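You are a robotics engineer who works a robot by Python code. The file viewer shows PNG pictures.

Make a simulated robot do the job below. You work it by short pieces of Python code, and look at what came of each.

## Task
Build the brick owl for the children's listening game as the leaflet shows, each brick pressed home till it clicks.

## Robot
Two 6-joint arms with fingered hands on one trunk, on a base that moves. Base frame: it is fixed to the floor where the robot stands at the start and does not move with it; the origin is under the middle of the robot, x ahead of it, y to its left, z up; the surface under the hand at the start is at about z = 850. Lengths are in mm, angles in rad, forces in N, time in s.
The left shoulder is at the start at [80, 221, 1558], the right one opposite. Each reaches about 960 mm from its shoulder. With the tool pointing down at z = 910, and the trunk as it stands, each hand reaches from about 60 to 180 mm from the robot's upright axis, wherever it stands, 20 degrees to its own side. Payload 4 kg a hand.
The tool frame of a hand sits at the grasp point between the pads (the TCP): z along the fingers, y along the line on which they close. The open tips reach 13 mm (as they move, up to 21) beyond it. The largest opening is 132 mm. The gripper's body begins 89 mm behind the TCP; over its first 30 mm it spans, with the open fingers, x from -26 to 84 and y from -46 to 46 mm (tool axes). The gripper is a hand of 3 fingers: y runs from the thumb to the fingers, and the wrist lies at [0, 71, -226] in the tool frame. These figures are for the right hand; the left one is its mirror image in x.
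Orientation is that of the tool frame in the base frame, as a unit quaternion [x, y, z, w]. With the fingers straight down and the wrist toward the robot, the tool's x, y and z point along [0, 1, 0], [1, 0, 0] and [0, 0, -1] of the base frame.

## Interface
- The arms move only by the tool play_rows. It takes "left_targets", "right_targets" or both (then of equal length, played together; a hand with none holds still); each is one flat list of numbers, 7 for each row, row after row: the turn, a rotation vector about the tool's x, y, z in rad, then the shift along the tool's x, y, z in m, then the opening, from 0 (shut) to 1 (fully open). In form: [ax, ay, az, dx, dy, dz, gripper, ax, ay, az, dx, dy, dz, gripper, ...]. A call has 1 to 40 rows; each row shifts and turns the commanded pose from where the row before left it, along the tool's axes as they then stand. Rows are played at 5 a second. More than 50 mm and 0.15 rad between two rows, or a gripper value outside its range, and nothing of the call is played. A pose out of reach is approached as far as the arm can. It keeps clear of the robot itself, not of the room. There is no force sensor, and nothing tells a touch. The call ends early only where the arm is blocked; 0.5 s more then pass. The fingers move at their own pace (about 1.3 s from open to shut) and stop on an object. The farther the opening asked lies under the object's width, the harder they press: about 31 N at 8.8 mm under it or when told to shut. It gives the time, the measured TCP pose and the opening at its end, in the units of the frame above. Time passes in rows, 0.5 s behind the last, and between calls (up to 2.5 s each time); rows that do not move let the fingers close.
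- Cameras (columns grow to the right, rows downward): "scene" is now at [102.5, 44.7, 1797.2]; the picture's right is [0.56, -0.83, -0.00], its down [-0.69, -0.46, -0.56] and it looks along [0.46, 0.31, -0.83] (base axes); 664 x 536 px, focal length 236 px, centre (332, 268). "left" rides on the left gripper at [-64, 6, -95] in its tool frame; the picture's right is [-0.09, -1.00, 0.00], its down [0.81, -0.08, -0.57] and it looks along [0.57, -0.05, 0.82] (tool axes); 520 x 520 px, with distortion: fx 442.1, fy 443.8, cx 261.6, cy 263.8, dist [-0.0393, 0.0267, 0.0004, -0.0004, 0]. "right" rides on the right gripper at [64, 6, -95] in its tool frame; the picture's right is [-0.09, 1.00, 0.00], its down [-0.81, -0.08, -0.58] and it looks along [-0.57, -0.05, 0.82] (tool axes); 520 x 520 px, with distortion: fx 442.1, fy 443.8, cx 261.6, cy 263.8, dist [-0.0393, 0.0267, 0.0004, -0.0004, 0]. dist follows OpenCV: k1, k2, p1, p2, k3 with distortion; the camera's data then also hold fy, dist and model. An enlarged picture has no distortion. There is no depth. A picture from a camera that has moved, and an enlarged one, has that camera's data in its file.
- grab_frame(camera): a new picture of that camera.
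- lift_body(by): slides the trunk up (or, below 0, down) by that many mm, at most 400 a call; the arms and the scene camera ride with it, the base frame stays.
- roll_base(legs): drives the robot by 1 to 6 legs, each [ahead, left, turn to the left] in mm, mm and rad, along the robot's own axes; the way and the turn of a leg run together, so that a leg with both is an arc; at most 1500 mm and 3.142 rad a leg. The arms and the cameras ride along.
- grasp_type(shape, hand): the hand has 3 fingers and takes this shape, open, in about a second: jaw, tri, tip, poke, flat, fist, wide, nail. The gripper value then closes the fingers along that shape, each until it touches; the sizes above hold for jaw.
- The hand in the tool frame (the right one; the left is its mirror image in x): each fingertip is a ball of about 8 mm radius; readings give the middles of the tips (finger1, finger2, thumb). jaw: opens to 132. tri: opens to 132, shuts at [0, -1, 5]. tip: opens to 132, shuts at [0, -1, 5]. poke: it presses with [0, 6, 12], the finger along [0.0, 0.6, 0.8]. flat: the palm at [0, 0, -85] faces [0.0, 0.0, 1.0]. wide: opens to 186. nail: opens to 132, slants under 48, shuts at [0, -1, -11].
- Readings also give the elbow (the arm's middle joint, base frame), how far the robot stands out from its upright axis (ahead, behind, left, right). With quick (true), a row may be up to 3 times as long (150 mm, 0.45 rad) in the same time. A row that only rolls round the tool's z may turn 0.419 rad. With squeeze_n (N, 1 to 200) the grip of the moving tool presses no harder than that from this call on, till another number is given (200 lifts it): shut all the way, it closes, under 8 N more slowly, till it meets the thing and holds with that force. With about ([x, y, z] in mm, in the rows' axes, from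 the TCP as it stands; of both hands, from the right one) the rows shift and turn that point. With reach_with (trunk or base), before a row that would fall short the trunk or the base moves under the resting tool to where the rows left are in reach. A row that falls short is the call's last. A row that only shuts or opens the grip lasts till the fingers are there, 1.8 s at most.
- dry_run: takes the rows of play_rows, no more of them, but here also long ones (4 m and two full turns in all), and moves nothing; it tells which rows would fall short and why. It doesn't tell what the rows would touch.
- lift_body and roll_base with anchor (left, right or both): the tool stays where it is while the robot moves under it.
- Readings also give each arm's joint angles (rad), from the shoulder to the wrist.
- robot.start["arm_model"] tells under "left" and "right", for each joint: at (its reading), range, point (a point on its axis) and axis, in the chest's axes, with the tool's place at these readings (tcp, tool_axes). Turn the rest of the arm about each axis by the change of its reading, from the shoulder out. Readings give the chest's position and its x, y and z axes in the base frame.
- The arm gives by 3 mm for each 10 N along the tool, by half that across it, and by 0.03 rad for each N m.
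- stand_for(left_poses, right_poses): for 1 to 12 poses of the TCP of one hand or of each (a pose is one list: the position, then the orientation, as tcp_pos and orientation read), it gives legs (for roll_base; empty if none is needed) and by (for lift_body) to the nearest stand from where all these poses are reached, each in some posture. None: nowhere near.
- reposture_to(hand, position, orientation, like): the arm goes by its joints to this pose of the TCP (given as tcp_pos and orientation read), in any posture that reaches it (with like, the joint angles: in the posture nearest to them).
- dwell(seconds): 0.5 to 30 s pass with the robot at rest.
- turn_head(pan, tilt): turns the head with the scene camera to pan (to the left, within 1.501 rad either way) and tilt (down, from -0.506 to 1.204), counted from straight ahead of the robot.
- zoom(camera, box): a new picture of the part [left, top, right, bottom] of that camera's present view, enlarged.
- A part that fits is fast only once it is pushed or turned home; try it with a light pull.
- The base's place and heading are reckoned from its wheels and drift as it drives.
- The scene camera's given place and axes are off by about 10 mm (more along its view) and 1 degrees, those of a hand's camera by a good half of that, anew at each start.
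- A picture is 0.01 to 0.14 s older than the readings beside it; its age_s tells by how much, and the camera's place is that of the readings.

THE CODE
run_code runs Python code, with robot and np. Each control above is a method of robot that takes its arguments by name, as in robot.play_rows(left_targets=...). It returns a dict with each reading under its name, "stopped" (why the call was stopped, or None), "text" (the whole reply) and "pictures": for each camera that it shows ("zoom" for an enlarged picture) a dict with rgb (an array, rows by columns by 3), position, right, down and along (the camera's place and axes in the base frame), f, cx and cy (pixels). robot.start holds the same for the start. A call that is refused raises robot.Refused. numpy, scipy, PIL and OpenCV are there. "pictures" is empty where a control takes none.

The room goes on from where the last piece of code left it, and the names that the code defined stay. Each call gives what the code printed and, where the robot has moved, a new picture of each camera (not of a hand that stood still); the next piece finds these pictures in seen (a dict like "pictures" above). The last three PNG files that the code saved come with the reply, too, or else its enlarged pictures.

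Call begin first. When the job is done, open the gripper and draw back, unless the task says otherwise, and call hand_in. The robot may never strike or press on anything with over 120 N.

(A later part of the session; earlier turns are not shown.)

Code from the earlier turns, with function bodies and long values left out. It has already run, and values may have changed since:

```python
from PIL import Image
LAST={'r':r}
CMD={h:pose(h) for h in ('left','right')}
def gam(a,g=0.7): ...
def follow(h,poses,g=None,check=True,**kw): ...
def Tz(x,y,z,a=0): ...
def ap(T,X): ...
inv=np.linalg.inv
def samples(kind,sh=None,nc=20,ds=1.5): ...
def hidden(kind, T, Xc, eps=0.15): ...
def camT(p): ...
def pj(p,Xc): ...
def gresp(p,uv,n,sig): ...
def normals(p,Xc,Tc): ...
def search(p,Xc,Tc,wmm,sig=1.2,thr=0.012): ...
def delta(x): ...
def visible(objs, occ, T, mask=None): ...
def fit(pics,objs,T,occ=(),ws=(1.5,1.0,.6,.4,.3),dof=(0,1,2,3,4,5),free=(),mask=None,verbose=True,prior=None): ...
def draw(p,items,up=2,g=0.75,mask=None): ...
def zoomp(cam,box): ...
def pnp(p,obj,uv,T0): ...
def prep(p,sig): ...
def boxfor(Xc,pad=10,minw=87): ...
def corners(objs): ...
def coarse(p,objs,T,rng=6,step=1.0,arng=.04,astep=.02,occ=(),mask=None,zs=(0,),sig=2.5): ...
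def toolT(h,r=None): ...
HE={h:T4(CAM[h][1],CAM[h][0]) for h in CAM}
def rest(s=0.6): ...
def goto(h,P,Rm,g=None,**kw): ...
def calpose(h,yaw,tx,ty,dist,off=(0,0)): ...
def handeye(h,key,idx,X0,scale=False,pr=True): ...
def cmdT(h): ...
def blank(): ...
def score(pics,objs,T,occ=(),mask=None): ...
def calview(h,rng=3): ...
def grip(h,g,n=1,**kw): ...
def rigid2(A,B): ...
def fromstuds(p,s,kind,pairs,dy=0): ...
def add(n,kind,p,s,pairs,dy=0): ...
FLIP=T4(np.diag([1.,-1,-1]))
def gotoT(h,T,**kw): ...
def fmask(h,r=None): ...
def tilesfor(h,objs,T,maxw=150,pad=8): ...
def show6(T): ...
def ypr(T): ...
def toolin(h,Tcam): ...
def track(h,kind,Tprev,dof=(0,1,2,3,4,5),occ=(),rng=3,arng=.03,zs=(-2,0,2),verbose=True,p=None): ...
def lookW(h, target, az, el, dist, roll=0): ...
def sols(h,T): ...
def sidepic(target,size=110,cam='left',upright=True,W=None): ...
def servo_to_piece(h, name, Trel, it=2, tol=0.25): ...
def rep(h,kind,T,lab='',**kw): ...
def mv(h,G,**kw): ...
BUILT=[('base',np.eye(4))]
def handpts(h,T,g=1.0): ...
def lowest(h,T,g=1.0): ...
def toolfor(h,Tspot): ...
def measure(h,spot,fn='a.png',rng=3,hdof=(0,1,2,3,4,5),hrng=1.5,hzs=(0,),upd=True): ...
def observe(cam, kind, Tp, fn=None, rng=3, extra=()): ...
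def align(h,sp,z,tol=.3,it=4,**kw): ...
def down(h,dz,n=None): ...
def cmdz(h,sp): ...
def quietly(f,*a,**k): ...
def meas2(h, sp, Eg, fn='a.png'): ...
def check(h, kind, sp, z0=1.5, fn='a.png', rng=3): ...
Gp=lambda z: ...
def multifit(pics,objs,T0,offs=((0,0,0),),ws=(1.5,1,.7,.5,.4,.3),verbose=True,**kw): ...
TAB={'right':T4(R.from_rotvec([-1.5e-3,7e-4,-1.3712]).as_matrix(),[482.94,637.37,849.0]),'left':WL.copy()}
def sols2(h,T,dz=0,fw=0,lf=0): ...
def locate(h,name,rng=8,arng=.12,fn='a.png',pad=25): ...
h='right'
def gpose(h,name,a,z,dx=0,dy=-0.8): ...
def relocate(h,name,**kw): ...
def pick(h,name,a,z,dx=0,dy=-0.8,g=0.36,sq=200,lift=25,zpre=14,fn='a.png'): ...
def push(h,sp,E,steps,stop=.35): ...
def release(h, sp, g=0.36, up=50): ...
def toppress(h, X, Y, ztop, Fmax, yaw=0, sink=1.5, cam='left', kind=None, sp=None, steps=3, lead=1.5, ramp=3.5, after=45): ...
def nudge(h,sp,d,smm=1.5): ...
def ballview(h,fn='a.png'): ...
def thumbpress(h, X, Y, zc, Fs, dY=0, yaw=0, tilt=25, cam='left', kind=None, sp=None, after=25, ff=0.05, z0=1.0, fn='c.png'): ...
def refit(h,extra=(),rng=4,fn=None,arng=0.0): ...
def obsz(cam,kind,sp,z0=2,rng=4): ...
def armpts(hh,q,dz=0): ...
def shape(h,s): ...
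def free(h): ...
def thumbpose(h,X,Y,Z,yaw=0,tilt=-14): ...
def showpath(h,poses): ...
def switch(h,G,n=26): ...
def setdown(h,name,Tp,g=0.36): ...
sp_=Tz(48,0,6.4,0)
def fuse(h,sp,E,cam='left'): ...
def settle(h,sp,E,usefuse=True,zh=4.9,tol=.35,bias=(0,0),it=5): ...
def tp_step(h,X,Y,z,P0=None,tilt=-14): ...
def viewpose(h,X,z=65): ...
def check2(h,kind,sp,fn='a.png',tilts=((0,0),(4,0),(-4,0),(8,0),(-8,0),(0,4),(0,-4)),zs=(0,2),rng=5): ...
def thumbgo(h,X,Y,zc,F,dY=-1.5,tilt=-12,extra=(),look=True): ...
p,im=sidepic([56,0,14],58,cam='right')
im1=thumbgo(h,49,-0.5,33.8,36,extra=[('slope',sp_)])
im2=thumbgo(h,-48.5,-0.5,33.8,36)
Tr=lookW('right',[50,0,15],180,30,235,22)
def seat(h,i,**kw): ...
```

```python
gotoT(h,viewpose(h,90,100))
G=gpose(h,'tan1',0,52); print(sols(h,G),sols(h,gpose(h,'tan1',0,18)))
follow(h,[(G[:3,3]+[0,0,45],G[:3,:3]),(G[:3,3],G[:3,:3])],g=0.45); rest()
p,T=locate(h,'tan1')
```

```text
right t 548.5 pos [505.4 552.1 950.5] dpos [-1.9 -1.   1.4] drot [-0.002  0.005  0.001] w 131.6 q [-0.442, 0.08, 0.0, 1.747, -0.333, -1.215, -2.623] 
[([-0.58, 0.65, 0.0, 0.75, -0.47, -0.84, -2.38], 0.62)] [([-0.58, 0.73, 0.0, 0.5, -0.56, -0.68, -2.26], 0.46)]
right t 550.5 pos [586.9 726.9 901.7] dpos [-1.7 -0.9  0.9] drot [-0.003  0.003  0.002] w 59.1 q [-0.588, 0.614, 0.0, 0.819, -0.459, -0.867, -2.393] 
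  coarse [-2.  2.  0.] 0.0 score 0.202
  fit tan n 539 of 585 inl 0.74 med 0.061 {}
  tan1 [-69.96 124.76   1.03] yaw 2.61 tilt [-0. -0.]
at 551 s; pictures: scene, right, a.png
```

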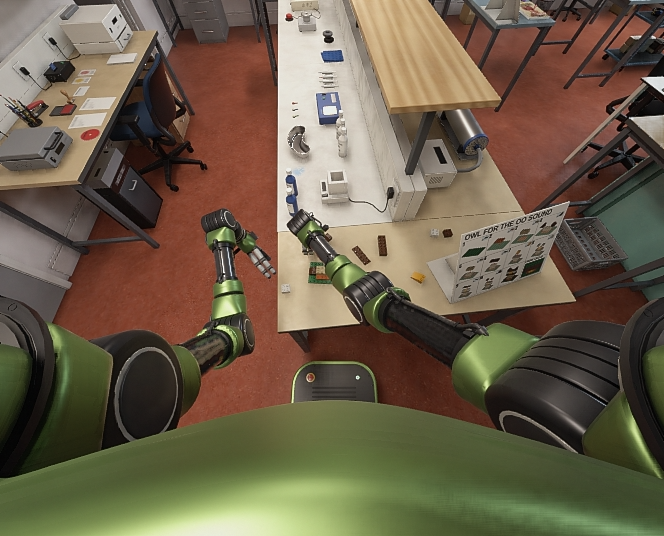

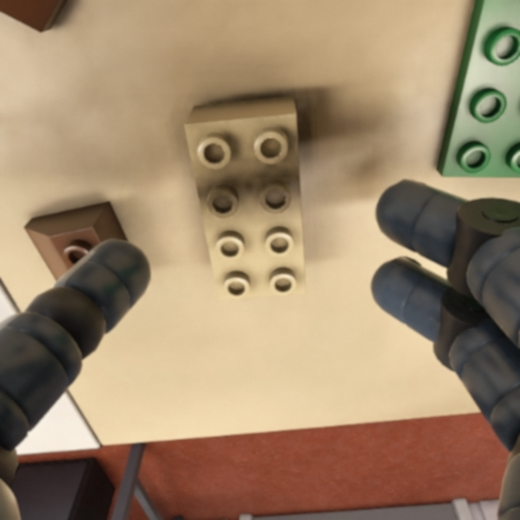

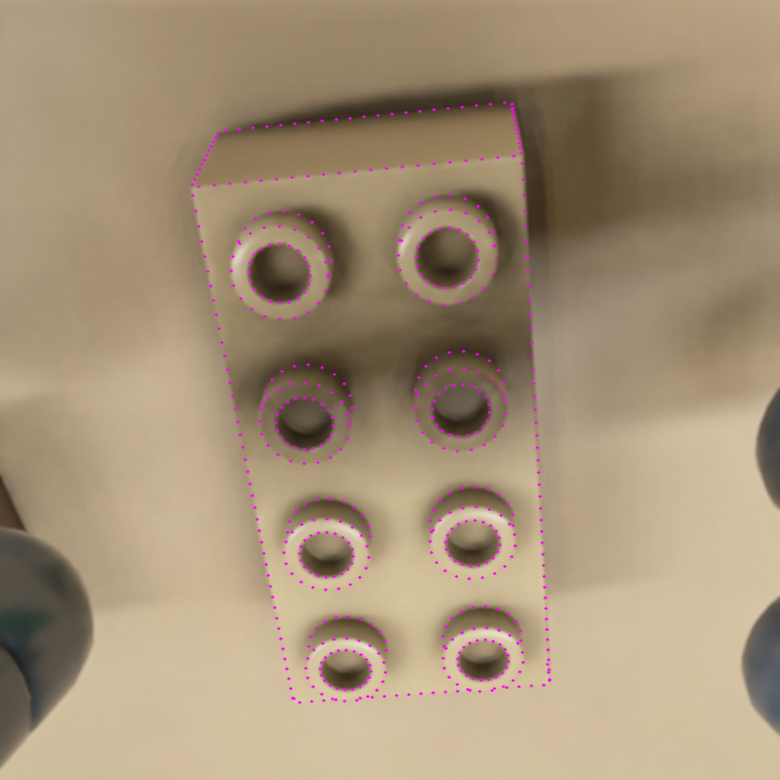

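```python
T=pick(h,'tan1',0,19.0,dy=-1.5,g=0.31,sq=200,zpre=18,lift=35,fn=None)
sp_=Tz(0,0,32.0,0)
G=toolfor(h,Tz(0,0,35)@sp_)
follow(h,[(CMD[h][0]+[0,0,30],CMD[h][1]),(G[:3,3],G[:3,:3])]); rest(.5)
E=measure(h,sp_,fn=None,rng=5)
mv(h,toolfor(h,Tz(0,0,7.5)@sp_),smm=5); rest(.5)
E=measure(h,sp_); E2=fuse(h,sp_,E)
```

```text
pre   [-0.28 -1.06 36.53] yaw -0.24 tilt [-0.  0.]
 down  [ 0.63 -1.55 18.98] yaw 0.28 tilt [-0.  0.] [[12.1, 29.3, 4.9], [-11.9, 28.3, 5.5], [0.3, -29.8, 3.8]]
 shut  [ 0.74  2.11 17.91] yaw 0.30 tilt [-0.15  3.03] 28.2 [[12.1, 23.2, 4.9], [-11.6, 23.4, 5.2], [-0.3, -19.4, 3.5]]
  fit tan n 506 of 560 inl 0.79 med 0.051 {}
 lift  [ 0.57  2.03 17.67] yaw 0.35 tilt [0.01 2.79] 28.6 [[12.1, 23.2, 4.9], [-11.6, 23.4, 5.2], [-0.3, -19.4, 3.5]]
right t 561.1 pos [493.  640.6 934.7] dpos [-3.1 -1.2  0.8] drot [-0.006  0.006  0.002] w 28.5 q [-0.597, 0.234, 0.0, 1.515, -0.394, -1.234, -2.461] 
  fit tan n 525 of 559 inl 0.81 med 0.061 {}
  fit base n 1209 of 1580 inl 0.74 med 0.067 {}
 piece vs spot: [-0.38 -0.48 34.4 ] yaw 0.13 tilt [0.06 0.15] | in hand [ 0.69  1.91 17.86] yaw 0.33 tilt [-0.13  2.78] w 28.5
  fit tan n 505 of 556 inl 0.78 med 0.059 {}
  fit base n 1165 of 1437 inl 0.74 med 0.068 {}
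 piece vs spot: [0.62 1.9  7.17] yaw 0.09 tilt [-0.02  1.54] | in hand [ 0.73  1.09 17.96] yaw 0.31 tilt [-0.08  1.05] w 28.5
  left [-1.01  1.77  7.77] yaw 0.10 tilt [-0.21  1.54] 
  fused [0.62 1.95 7.2 ] yaw 0.09 tilt [-0.02  1.54]
at 564 s; pictures: scene, right, a.png
```

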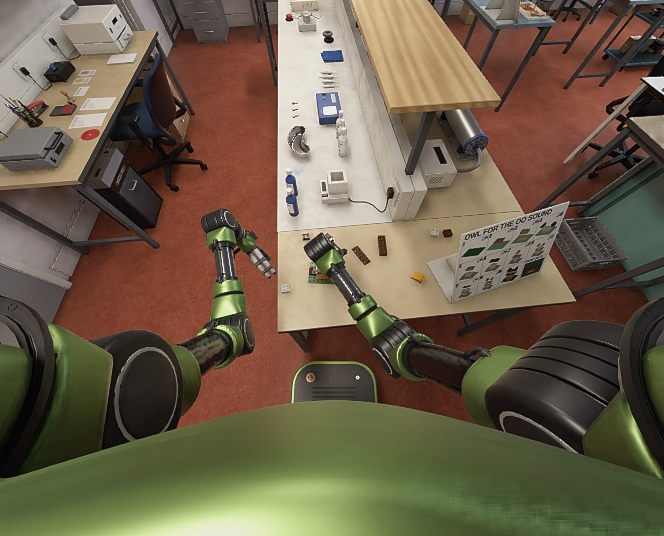

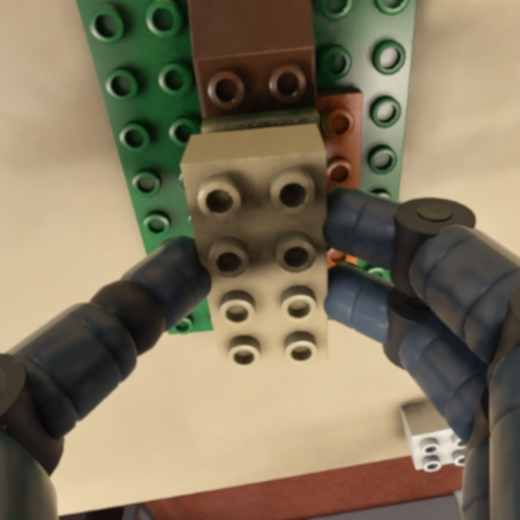

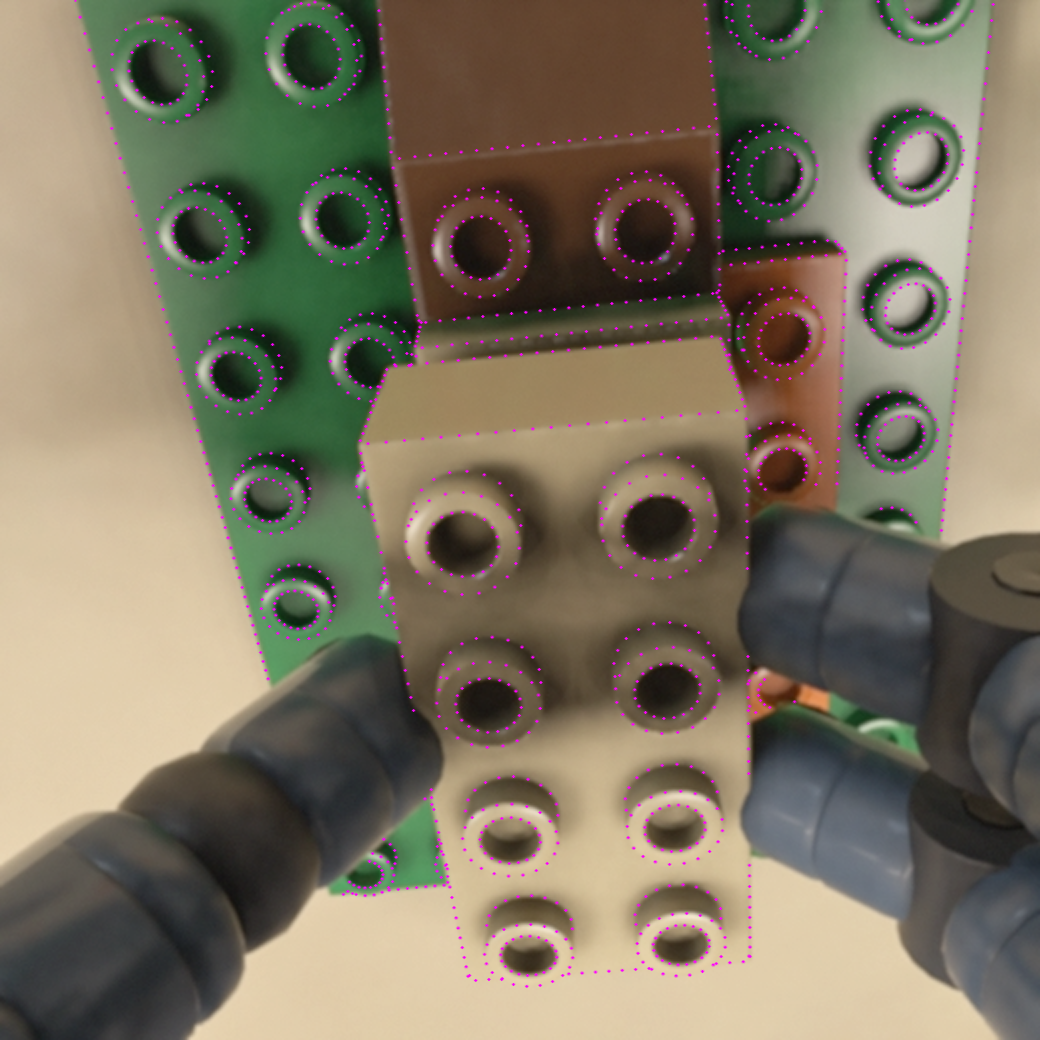

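```python
E=align(h,sp_,6.0,tol=.5,it=3)
E=push(h,sp_,E,(E[2,3]-3.5,3,4,4,3,3),stop=.25)
print(LAST['r'][h+'_fingertips'])
```

```text
fit tan n 515 of 556 inl 0.78 med 0.049 {}
  fit base n 1174 of 1461 inl 0.72 med 0.067 {}
 piece vs spot: [-1.1   0.64  5.47] yaw -0.38 tilt [0.15 0.11] | in hand [ 0.76  1.04 18.01] yaw 0.28 tilt [-0.21  1.04] w 28.5
  fit tan n 512 of 555 inl 0.78 med 0.048 {}
  fit base n 1184 of 1456 inl 0.71 med 0.068 {}
 piece vs spot: [ 0.17 -0.38  5.59] yaw 0.08 tilt [0.09 0.03] | in hand [ 0.76  1.05 18.05] yaw 0.30 tilt [-0.21  1.16] w 28.5
cmd 3.5 piece [ 0.48 -0.38  4.08] yaw 0.06 tilt [0.08 0.18] | hand [ 0.76  1.05 18.03] yaw 0.31 tilt [-0.21  1.14] w 28.5 z 903.6
cmd 0.5 piece [0.04 0.04 3.38] yaw 0.06 tilt [0.15 0.25] | hand [ 0.75  1.04 17.72] yaw 0.37 tilt [-0.21  0.95] w 28.5 z 904.2
cmd -3.5 piece [0.28 0.01 3.47] yaw 0.01 tilt [-0.06  0.84] | hand [ 0.55  1.1  17.1 ] yaw 0.45 tilt [0.11 0.4 ] w 28.7 z 903.0
cmd -7.5 piece [ 0.24 -0.02  2.79] yaw 0.09 tilt [-0.4  -0.69] | hand [ 0.51  2.25 16.24] yaw 0.41 tilt [0.49 1.65] w 30.9 z 900.6
cmd -10.5 piece [0.12 0.07 0.83] yaw 0.05 tilt [-0.44 -1.65] | hand [ 0.59  2.54 16.11] yaw 0.42 tilt [0.48 2.52] w 30.8 z 898.9
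cmd -13.5 piece [0.17 0.   0.53] yaw 0.05 tilt [ 0.01 -1.36] | hand [ 0.46  2.5  15.76] yaw 0.43 tilt [0.13 2.13] w 30.8 z 898.6
[[12.4, 22.9, 3.8], [-12.6, 23.0, 3.4], [0.1, -18.8, 2.4]]
at 575 s; pictures: scene, right, a.png
```

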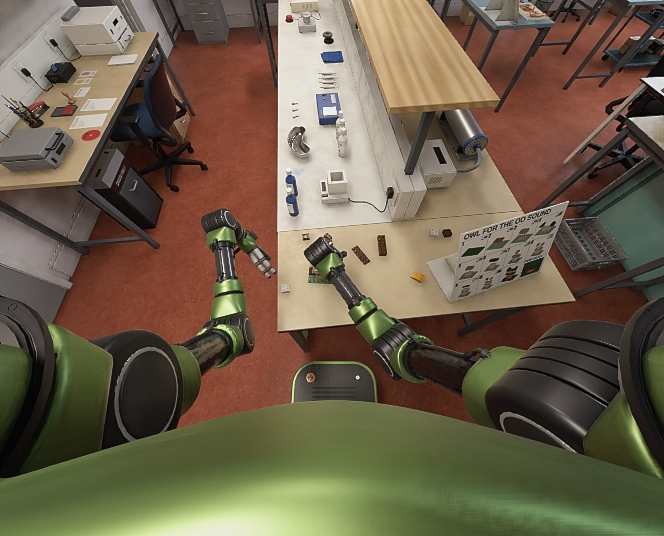

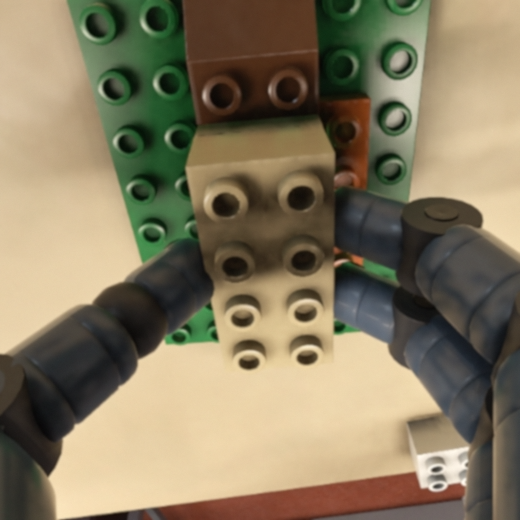

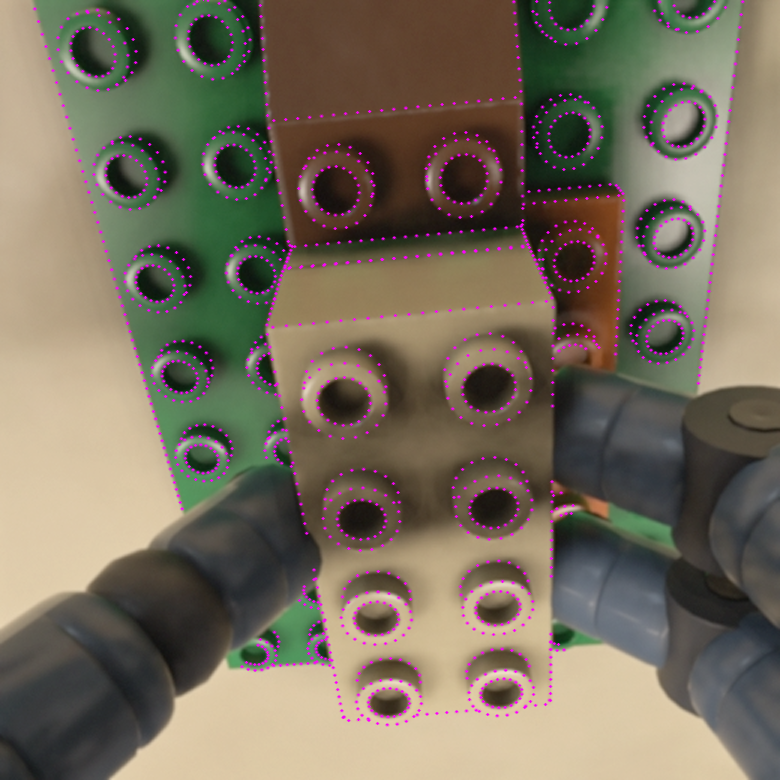

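```python
down(h,3); E=meas2(h,sp_,E,fn=None)
release(h,sp_,up=40); grip(h,0.9); rest(.5)
refit(h,[('tan',sp_)],rng=4); refit('left',[('tan',sp_)],rng=4)
toppress(h,0,0,51.2+4.2,48,kind='tan',sp=sp_)
grip(h,0.9); rest(.5)
E=check2(h,'tan',sp_,fn=None,tilts=((0,0),(2,0),(-2,0)),zs=(0,1))
E=check2('left','tan',sp_,fn=None,tilts=((0,0),(2,0),(-2,0)),zs=(0,1))
Image.fromarray(sidepic([-32,0,34],70)[1]).resize((780,780),Image.LANCZOS).save('b.png')
```

```text
cmd -16.5 piece [0.18 0.   0.41] yaw 0.05 tilt [-0.02 -0.77] | hand [ 0.42  2.57 15.49] yaw 0.44 tilt [0.15 1.66] w 30.9 z 898.1
  fit base n 1851 of 2274 inl 0.59 med 0.092 {}
  frame moved [-0.35 -1.15 -0.89] yaw 0.02 tilt [-0.08  0.09] | from table [-2.79  9.62  0.88] yaw -2.83 tilt [0.04 0.  ]
  fit base n 2204 of 2244 inl 0.46 med 0.133 {}
  frame moved [ 0.42 -1.58 -0.16] yaw 0.09 tilt [-0.02 -0.05] | from table [-1.07  7.3  -0.93] yaw -2.94 tilt [ 0.21 -0.  ]
   (base moved [-0.8  1.4  0.1] )  F~17 side [-1.1 -0.1] [ 0.   -0.   -0.06] yaw 0.00 tilt [-0.23  0.5 ] [[11.4, -2.2, 0.3], [-11.7, 0.8, 2.7], [-0.1, 1.6, 0.8]]
   (base moved [-0.6  1.6 -0.4] )  F~26 side [-1.2  1.2] [-0.    0.    0.02] yaw 0.00 tilt [-0.24  0.6 ] [[12.5, -4.1, 0.1], [-12.2, 0.0, 2.2], [-0.3, 3.2, -0.8]]
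   (base moved [-1.3  2.1 -0.5] )  F~45 side [-1.3  1.7] [ 0.   -0.   -0.06] yaw 0.00 tilt [-0.28  0.65] [[12.2, -4.5, -1.2], [-11.5, -0.8, 0.8], [-0.3, 3.2, -0.8]]
  fit base n 1820 of 2297 inl 0.61 med 0.089 {}
  frame moved [-0.01  1.08  0.05] yaw 0.20 tilt [ 0.04 -0.13] | from table [-2.75 10.7   0.94] yaw -2.63 tilt [ 0.08 -0.13]
  fit tan n 511 of 585 inl 0.70 med 0.071 {}
 SEAT tan [-0.    0.02  0.08] yaw 0.01 tilt [0.3  0.27] corner gaps (-x-y,-x+y,+x-y,+x+y) [ 0.32  0.17 -0.02 -0.16]
  fit base n 2205 of 2251 inl 0.47 med 0.129 {}
  frame moved [-0.13  0.63 -0.1 ] yaw 0.04 tilt [-0.04  0.08] | from table [-1.16  7.93 -1.03] yaw -2.91 tilt [0.18 0.08]
  fit tan n 570 of 584 inl 0.68 med 0.079 {}
 SEAT tan [-0.    0.01  0.07] yaw 0.00 tilt [-0.12  0.19] corner gaps (-x-y,-x+y,+x-y,+x+y) [ 0.06 -0.05  0.19  0.08]
at 600 s; pictures: scene, right, c.png, b.png
```

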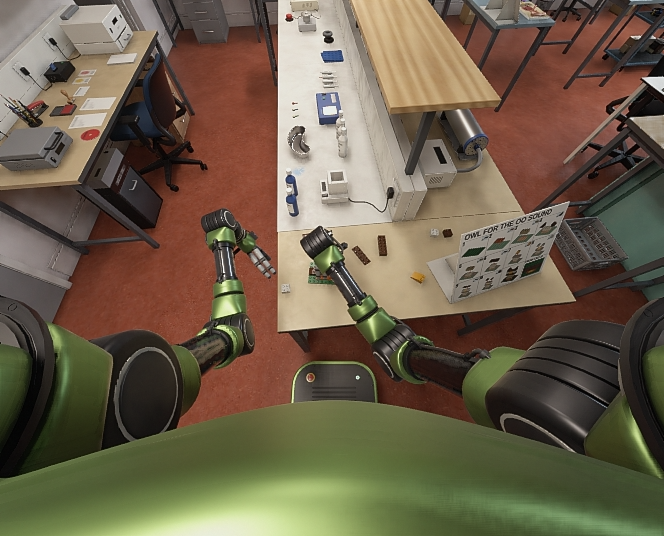

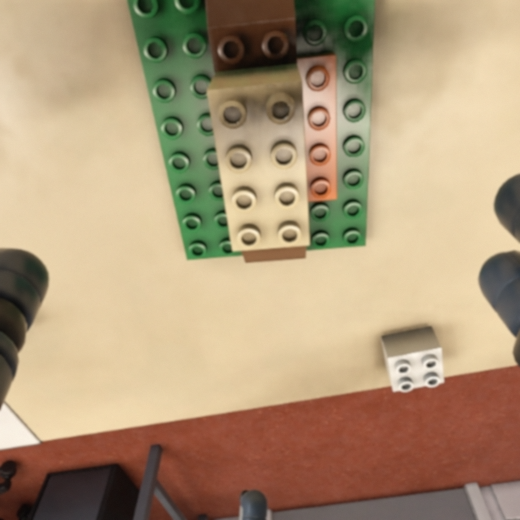

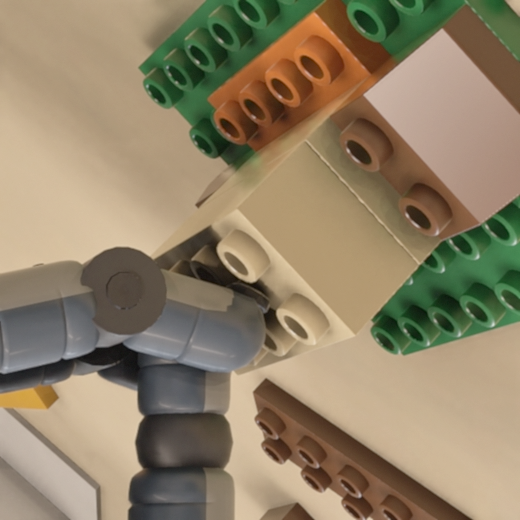

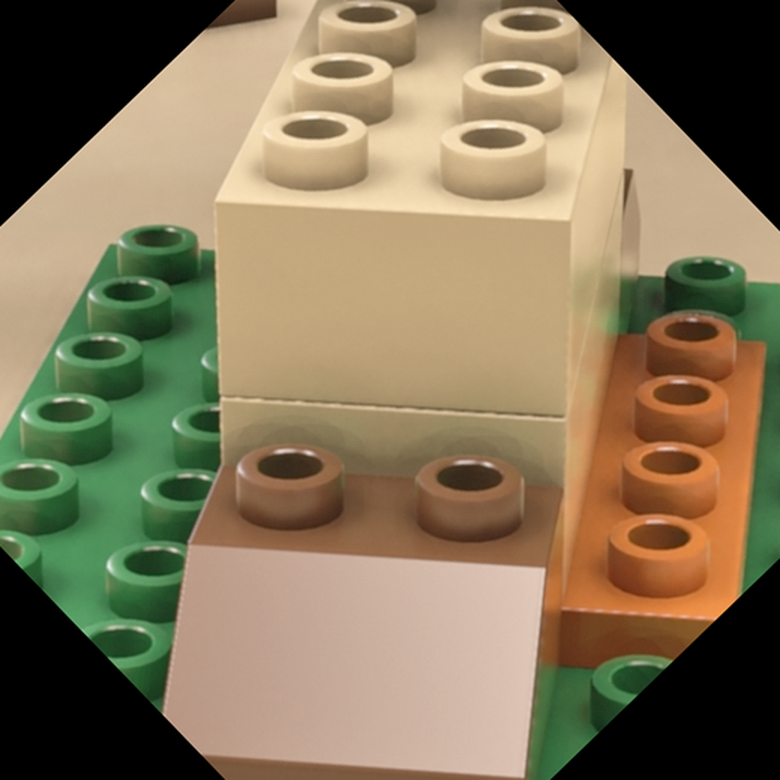

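```python
BUILT.append(('tan',sp_))
G=gpose(h,'b26',180,52); print(sols(h,G),sols(h,gpose(h,'b26',180,18)))
mid=TAB[h]@Tz(130,60,115,np.radians(-50))@FLIP
follow(h,[(mid[:3,3],mid[:3,:3]),(G[:3,3]+[0,0,25],G[:3,:3]),(G[:3,3],G[:3,:3])],g=0.45); rest()
p,T=locate(h,'b26',rng=7,arng=.06)
```

```text
[([-0.14, 0.61, 0.0, 0.81, -0.69, -1.56, -1.36], 0.45)] [([-0.14, 0.67, 0.0, 0.6, -0.69, -1.44, -1.26], 0.56)]
right t 602.7 pos [662.2 421.8 901.3] dpos [-3.5 -2.1  0. ] drot [-0.003  0.001  0.002] w 59.1 q [-0.143, 0.579, 0.0, 0.88, -0.693, -1.587, -1.379] 
  coarse [4. 0. 0.] 0.0 score 0.248
  fit b26 n 809 of 825 inl 0.63 med 0.083 {}
  b26 [2.4584e+02 1.4102e+02 1.1000e-01] yaw 90.21 tilt [-0. -0.]
at 603 s; pictures: scene, right, a.png
```

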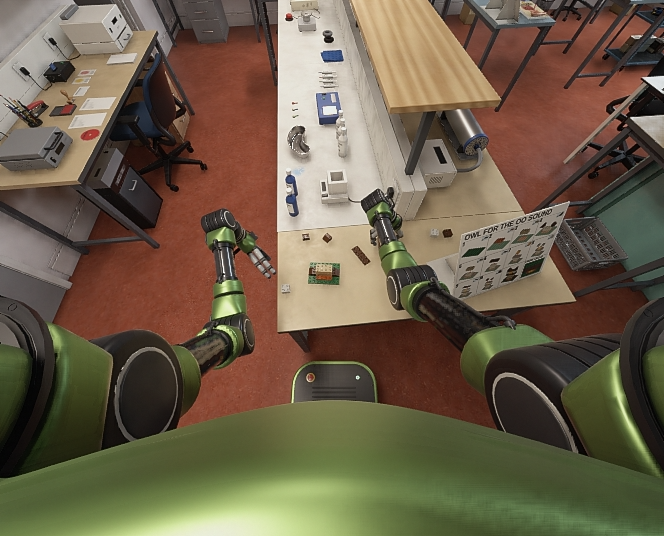

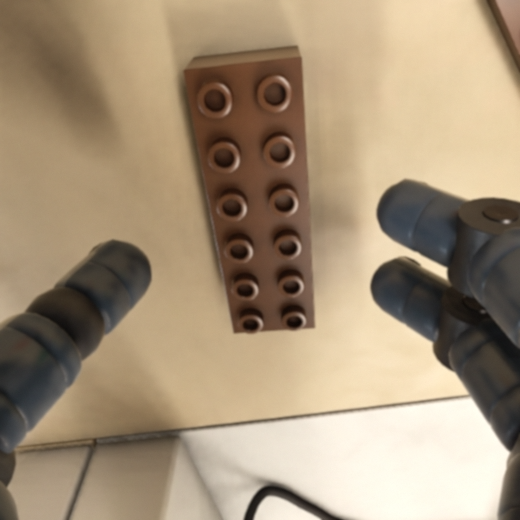

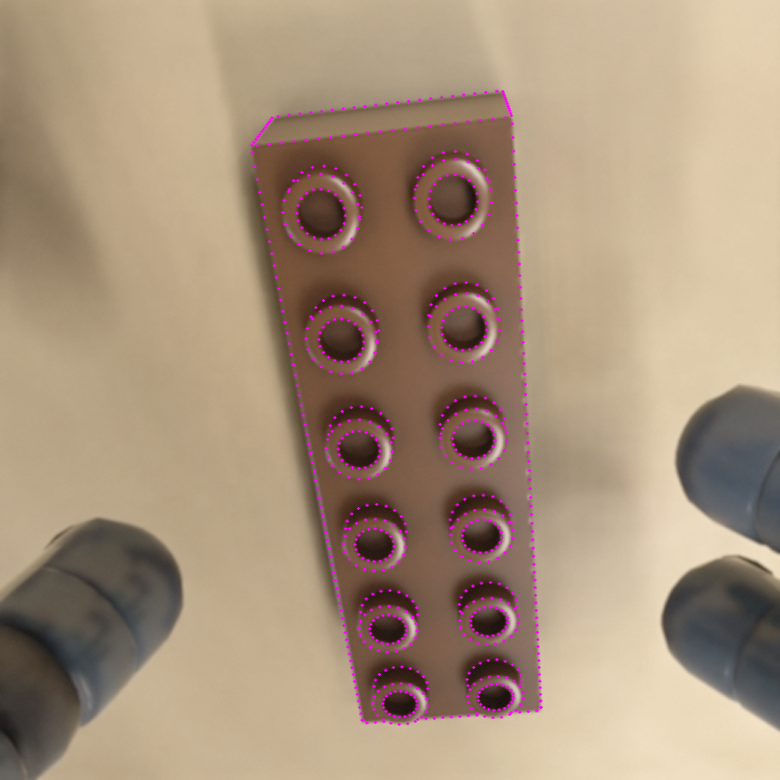

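```python
T=pick(h,'b26',180,19.0,dy=0,g=0.34,sq=200,zpre=18,lift=40,fn=None)
sp_=Tz(0,0,51.2,np.pi)
G=toolfor(h,Tz(0,0,30)@sp_); mid=TAB[h]@Tz(150,70,110,np.radians(-55))@FLIP
follow(h,[(mid[:3,3],mid[:3,:3]),(G[:3,3],G[:3,:3])]); rest(2)
E=measure(h,sp_,fn=None,rng=5)
mv(h,toolfor(h,Tz(0,0,8)@sp_),smm=5); rest(.5)
E=measure(h,sp_); E2=fuse(h,sp_,E)
```

```text
pre   [ 0.   -0.81 37.17] yaw -0.09 tilt [-0.  0.]
 down  [ 1.3  -0.87 18.88] yaw -0.07 tilt [-0.  0.] [[12.4, 30.9, 5.1], [-12.1, 30.2, 5.2], [0.1, -31.0, 4.3]]
 shut  [ 1.44  2.31 17.64] yaw 0.35 tilt [-0.44  3.11] 28.0 [[11.8, 22.8, 4.9], [-12.0, 23.7, 5.6], [0.0, -19.0, 3.2]]
  fit b26 n 751 of 800 inl 0.73 med 0.065 {}
 lift  [ 1.49  2.04 17.85] yaw 0.39 tilt [-0.43  2.49] 27.6 [[11.8, 22.8, 4.9], [-12.0, 23.7, 5.6], [0.0, -19.0, 3.2]]
right t 615.5 pos [491.9 640.4 950.6] dpos [-2.9 -0.4  1.6] drot [-0.001  0.001 -0.001] w 27.0 q [-0.602, 0.23, 0.0, 1.562, -0.401, -1.269, -2.478] 
  fit b26 n 758 of 799 inl 0.77 med 0.065 {}
  fit base n 941 of 1317 inl 0.71 med 0.073 {}
 piece vs spot: [ 0.08 -0.78 30.87] yaw 0.25 tilt [ 0.11 -0.93] | in hand [-1.45 -1.24 17.97] yaw -179.77 tilt [ 0.13 -1.3 ] w 27.2
  fit b26 n 761 of 799 inl 0.75 med 0.064 {}
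  fit base n 872 of 1206 inl 0.68 med 0.077 {}
 piece vs spot: [0.12 0.68 8.14] yaw 0.28 tilt [ 0.26 -0.4 ] | in hand [-1.48 -1.23 18.03] yaw -179.77 tilt [ 0.13 -1.14] w 27.2
  left [0.97 0.87 8.6 ] yaw 0.21 tilt [ 0.37 -0.18] 
  fused [-0.01  0.75  8.32] yaw 0.28 tilt [ 0.26 -0.4 ]
at 620 s; pictures: scene, right, a.png
```

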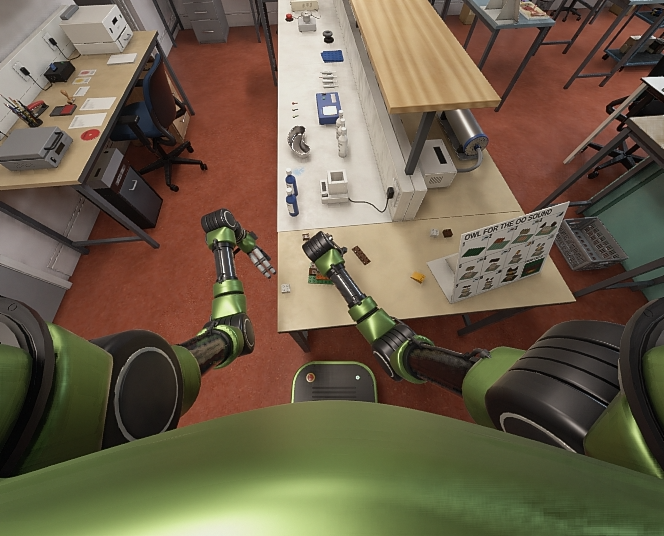

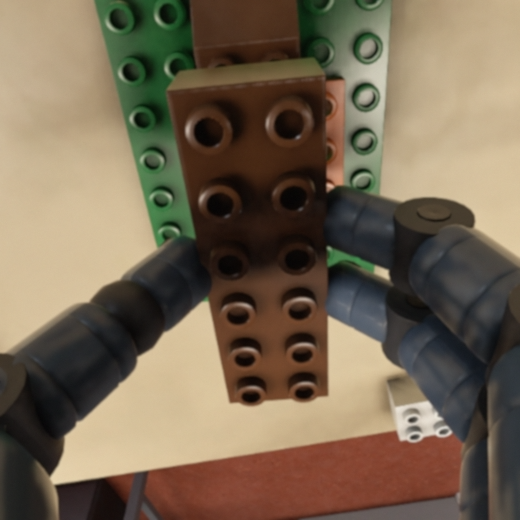

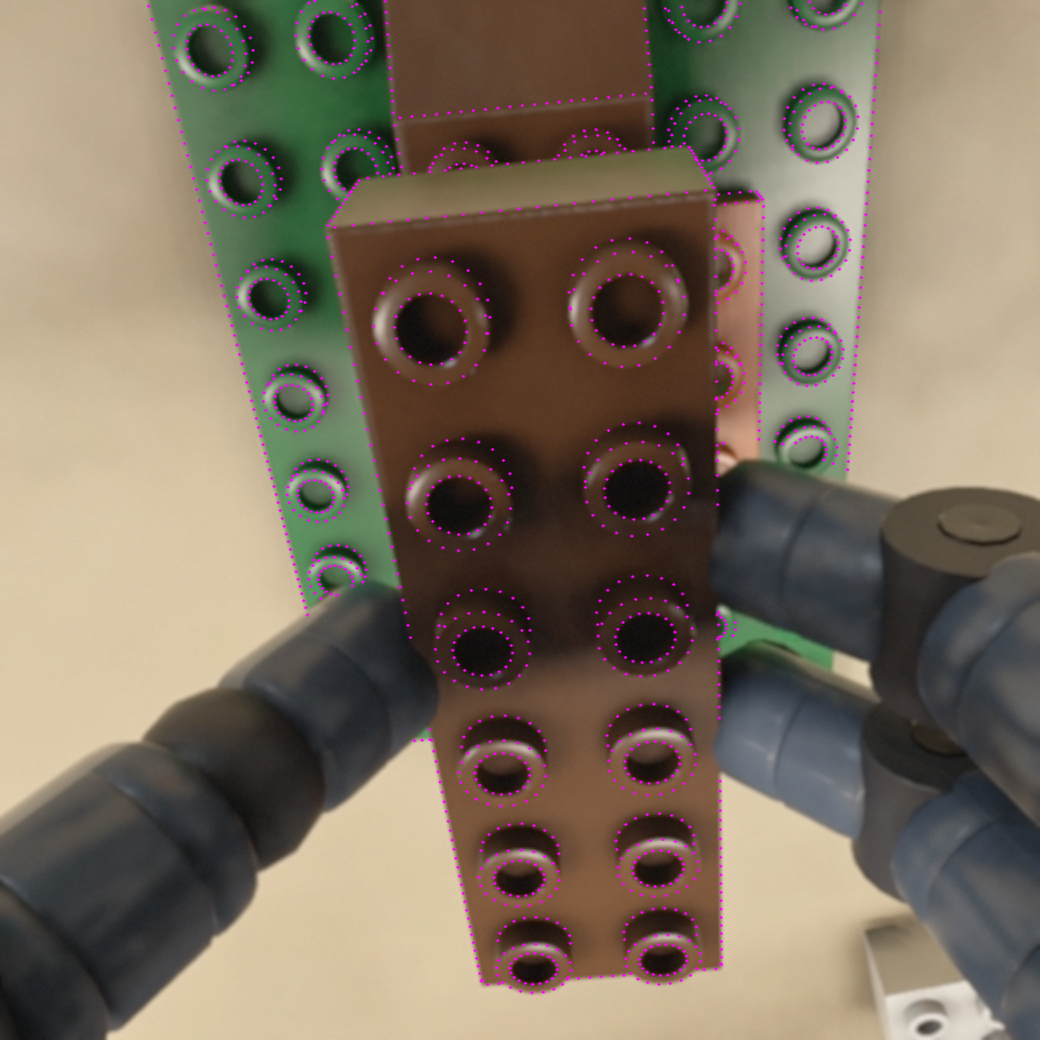

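```python
E=align(h,sp_,6.0,tol=.5,it=3)
E=push(h,sp_,E,(E[2,3]-3.5,3,4,4,3,3),stop=.25)
```

```text
fit b26 n 757 of 800 inl 0.76 med 0.064 {}
  fit base n 860 of 1196 inl 0.70 med 0.073 {}
 piece vs spot: [-0.19 -0.15  5.77] yaw -0.14 tilt [-0.13  0.09] | in hand [-1.48 -1.21 17.97] yaw -179.80 tilt [ 0.12 -1.29] w 27.2
cmd 3.5 piece [-0.37 -0.09  4.31] yaw 0.00 tilt [-0.31 -3.24] | hand [-1.45  0.31 18.03] yaw -179.74 tilt [0.25 2.02] w 26.8 z 924.0
cmd 0.5 piece [-0.31 -0.19  3.73] yaw 0.07 tilt [-0.08 -3.19] | hand [-1.44  0.19 17.77] yaw -179.74 tilt [0.05 1.93] w 26.9 z 922.7
cmd -3.5 piece [-0.28 -0.07  3.32] yaw 0.01 tilt [-0.03 -2.59] | hand [-1.4   0.14 17.39] yaw -179.74 tilt [-0.05  1.67] w 27.3 z 921.3
cmd -7.5 piece [-0.35 -0.15  2.73] yaw 0.03 tilt [-0.19 -0.95] | hand [-1.36 -1.1  16.45] yaw -179.74 tilt [-0.03 -0.05] w 30.0 z 919.7
cmd -10.5 piece [-0.3  -0.24  1.92] yaw -0.04 tilt [-0.62  1.92] | hand [-1.36 -1.97 16.16] yaw -179.69 tilt [ 0.46 -2.83] w 30.0 z 918.4
cmd -13.5 piece [-0.39 -0.26  0.69] yaw -0.03 tilt [-0.05  1.2 ] | hand [-1.29 -2.02 15.76] yaw -179.67 tilt [-0.19 -2.2 ] w 30.0 z 918.0
at 628 s; pictures: scene, right, a.png
```

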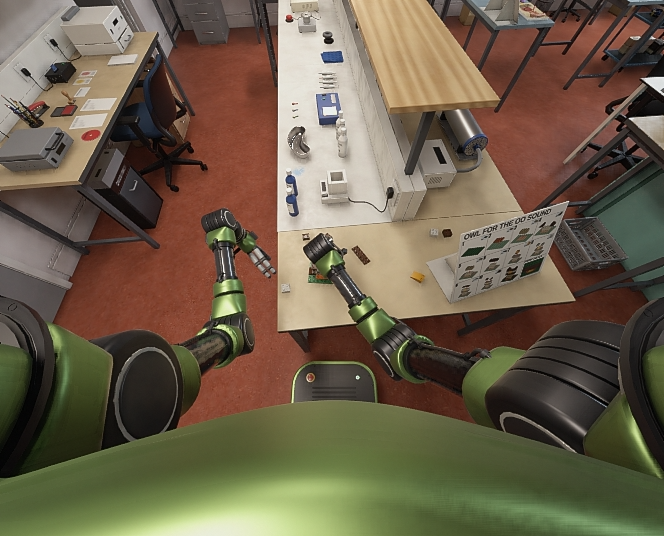

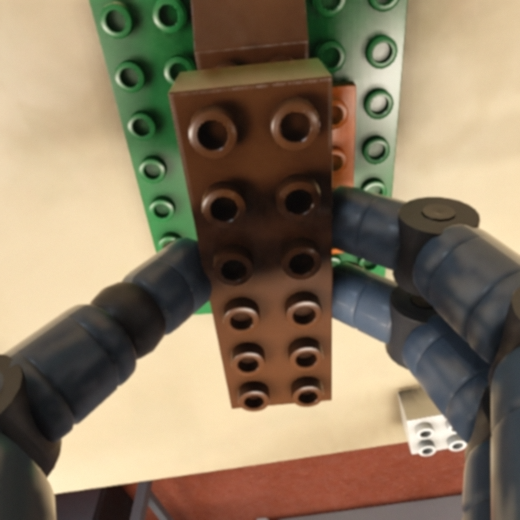

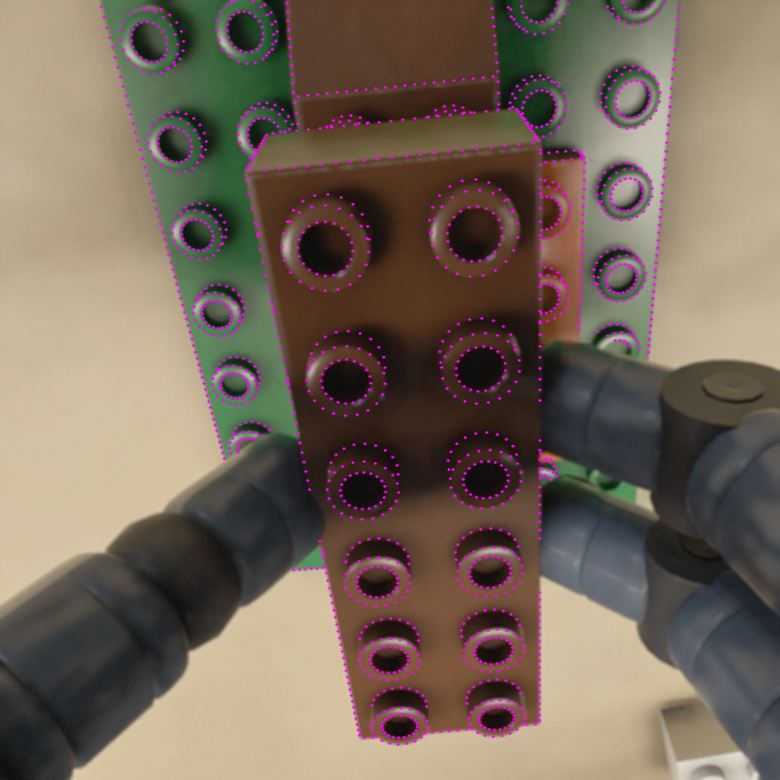

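```python
down(h,3); E=meas2(h,sp_,E,fn=None)
release(h,sp_,up=40); grip(h,0.9); rest(.5)
refit(h,[('b26',sp_)],rng=4); refit('left',[('b26',sp_)],rng=4)
toppress(h,0,0,70.4+4.2,48,kind='b26',sp=sp_)
grip(h,0.9); rest(.5)
E=check2(h,'b26',sp_,fn=None,tilts=((0,0),(2,0),(-2,0)),zs=(0,1))
E=check2('left','b26',sp_,fn=None,tilts=((0,0),(2,0),(-2,0)),zs=(0,1))
Image.fromarray(sidepic([-32,0,45],110)[1]).resize((780,780),Image.LANCZOS).save('b.png')
```

```text
cmd -16.5 piece [-0.32 -0.28  0.44] yaw 0.04 tilt [-0.06  0.09] | hand [-1.24 -2.06 15.43] yaw -179.71 tilt [-0.23 -1.28] w 30.3 z 917.1
  fit base n 1504 of 1893 inl 0.54 med 0.107 {}
  frame moved [-0.58  0.28 -0.61] yaw -0.24 tilt [-0.04  0.03] | from table [-3.06 11.13 -0.55] yaw -3.08 tilt [-0.03 -0.12]
  fit base n 2307 of 2365 inl 0.46 med 0.137 {}
  frame moved [-0.43 -0.7  -0.01] yaw -0.26 tilt [0.11 0.03] | from table [-1.78  7.23 -0.83] yaw -3.17 tilt [0.24 0.16]
   (base moved [-0.9  0.2  0.2] )  F~25 side [0.6 2.1] [0.   0.   0.09] yaw -0.00 tilt [0.35 0.37] [[11.5, 1.5, 3.0], [-12.0, 2.3, 4.6], [-0.1, -0.4, 0.7]]
   (base moved [-1.   0.7 -0.1] )  F~44 side [0.5 3.3] [ 0.   -0.    0.09] yaw 0.00 tilt [ 0.48 -0.02] [[11.5, 1.5, 3.0], [-12.2, 1.9, 2.9], [-0.1, -0.4, 0.7]]
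   (base moved [-1.7  1.1 -0.3] )  F~60 side [-1.   3.9] [ 0.   -0.   -0.03] yaw 0.00 tilt [ 0.51 -0.18] [[11.4, 1.5, 3.0], [-11.8, 1.2, 3.2], [-0.1, -0.4, 0.7]]
  fit base n 1469 of 1943 inl 0.57 med 0.100 {}
  frame moved [-0.55 -1.97 -0.65] yaw -0.15 tilt [0.08 0.09] | from table [-3.72  9.2  -1.21] yaw -3.23 tilt [ 0.06 -0.04]
  fit b26 n 794 of 830 inl 0.65 med 0.082 {}
 SEAT b26 [-0.   -0.02 -0.07] yaw 0.01 tilt [-0.23 -0.43] corner gaps (-x-y,-x+y,+x-y,+x+y) [-0.38 -0.15 -0.    0.23]
  fit base n 2303 of 2367 inl 0.46 med 0.136 {}
  frame moved [-0.4  -1.47 -0.02] yaw -0.23 tilt [ 0.01 -0.05] | from table [-2.26  5.78 -0.85] yaw -3.40 tilt [0.25 0.1 ]
  fit b26 n 802 of 814 inl 0.68 med 0.069 {}
 SEAT b26 [-0.   -0.01  0.07] yaw -0.00 tilt [0.25 0.06] corner gaps (-x-y,-x+y,+x-y,+x+y) [ 0.3   0.27 -0.13 -0.16]
at 654 s; pictures: scene, right, c.png, b.png
```

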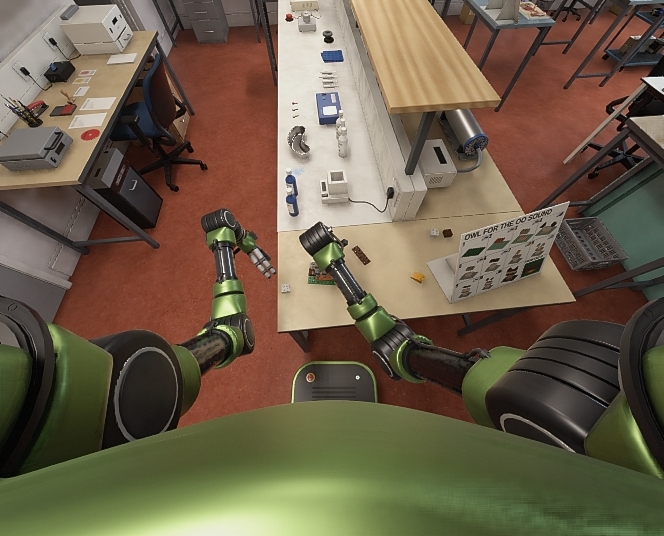

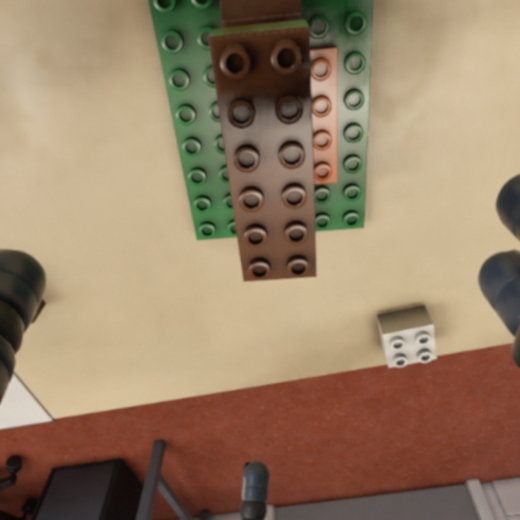

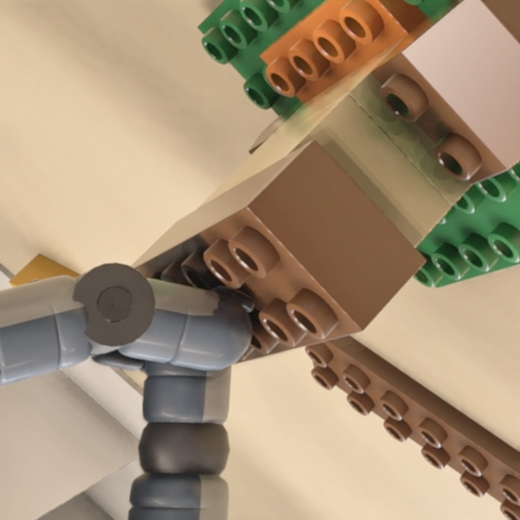

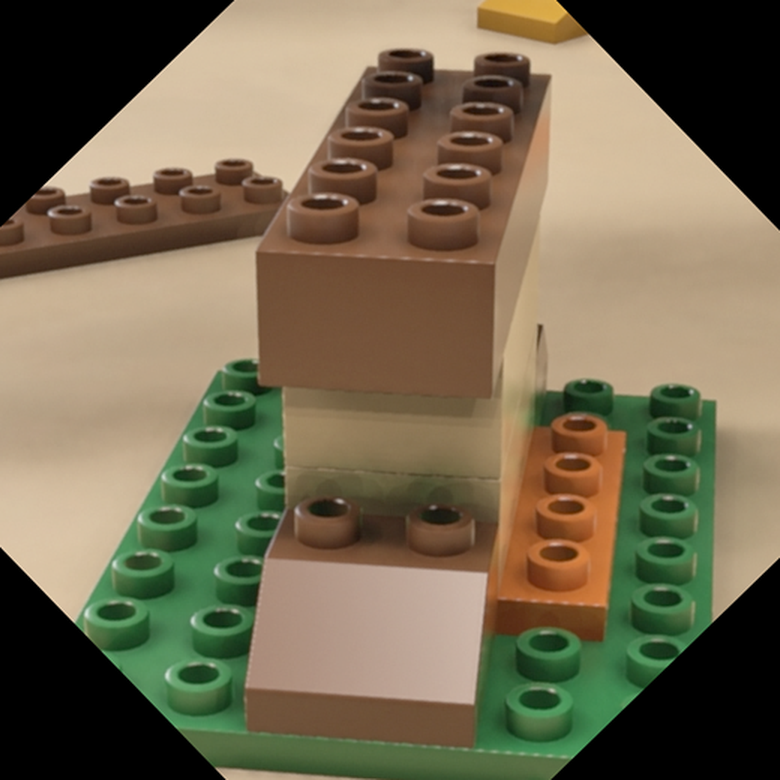

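```python
BUILT.append(('b26',sp_))
gotoT(h,TAB[h]@Tz(200,-30,150,np.radians(-10))@FLIP,g=1.0)
Tv=TAB[h]@Tz(200,-30,150,np.radians(-10))@FLIP
psn=zoomp('scene',[405,215,505,315])
Tl=lookW('left',[0,0,70],3,20,330,-45); print(lowest('left',Tl),sols('left',Tl)); gotoT('left',Tl); rest(.5)
Tc=inv(cmdT('left')@HE['left'])@TAB['left']
pl=zoomp('left',boxfor(ap(Tc,np.array([[500,-110,0],[456,26,249.]])),30))
PLC=cmdT('left')@HE['left']
Image.fromarray(gam(psn['rgb'])).resize((996,804),Image.LANCZOS).save('a.png')
Image.fromarray(gam(pl['rgb'])).resize((1040,1040),Image.LANCZOS).save('b.png')
```

```text
right t 655.2 pos [ 488.8  434.8 1002.5] dpos [-4.2 -0.6  3.2] drot [ 0.003 -0.002  0.006] w 131.1 q [-0.211, -0.075, 0.0, 2.073, -0.251, -1.344, -2.78] 
(array([179., 169.,  82., 208., 198., 110., 165., 159., 229., 274.]), array([[-168.,  -58.,  188.],
       [-185.,  -71.,  178.],
       [-208.,   47.,   91.]])) [([0.29, 0.35, 0.0, 1.4, 0.42, -1.68, -2.8], 0.2)]
left t 656.9 pos [451.8 833.9 990.2] dpos [ 0.7 -1.1 -0.1] drot [ 0.002  0.002 -0.002] w 130.5 q [0.288, 0.346, 0.0, 1.415, 0.421, -1.689, -2.794]
at 657 s; pictures: scene, right, left, a.png, b.png
```

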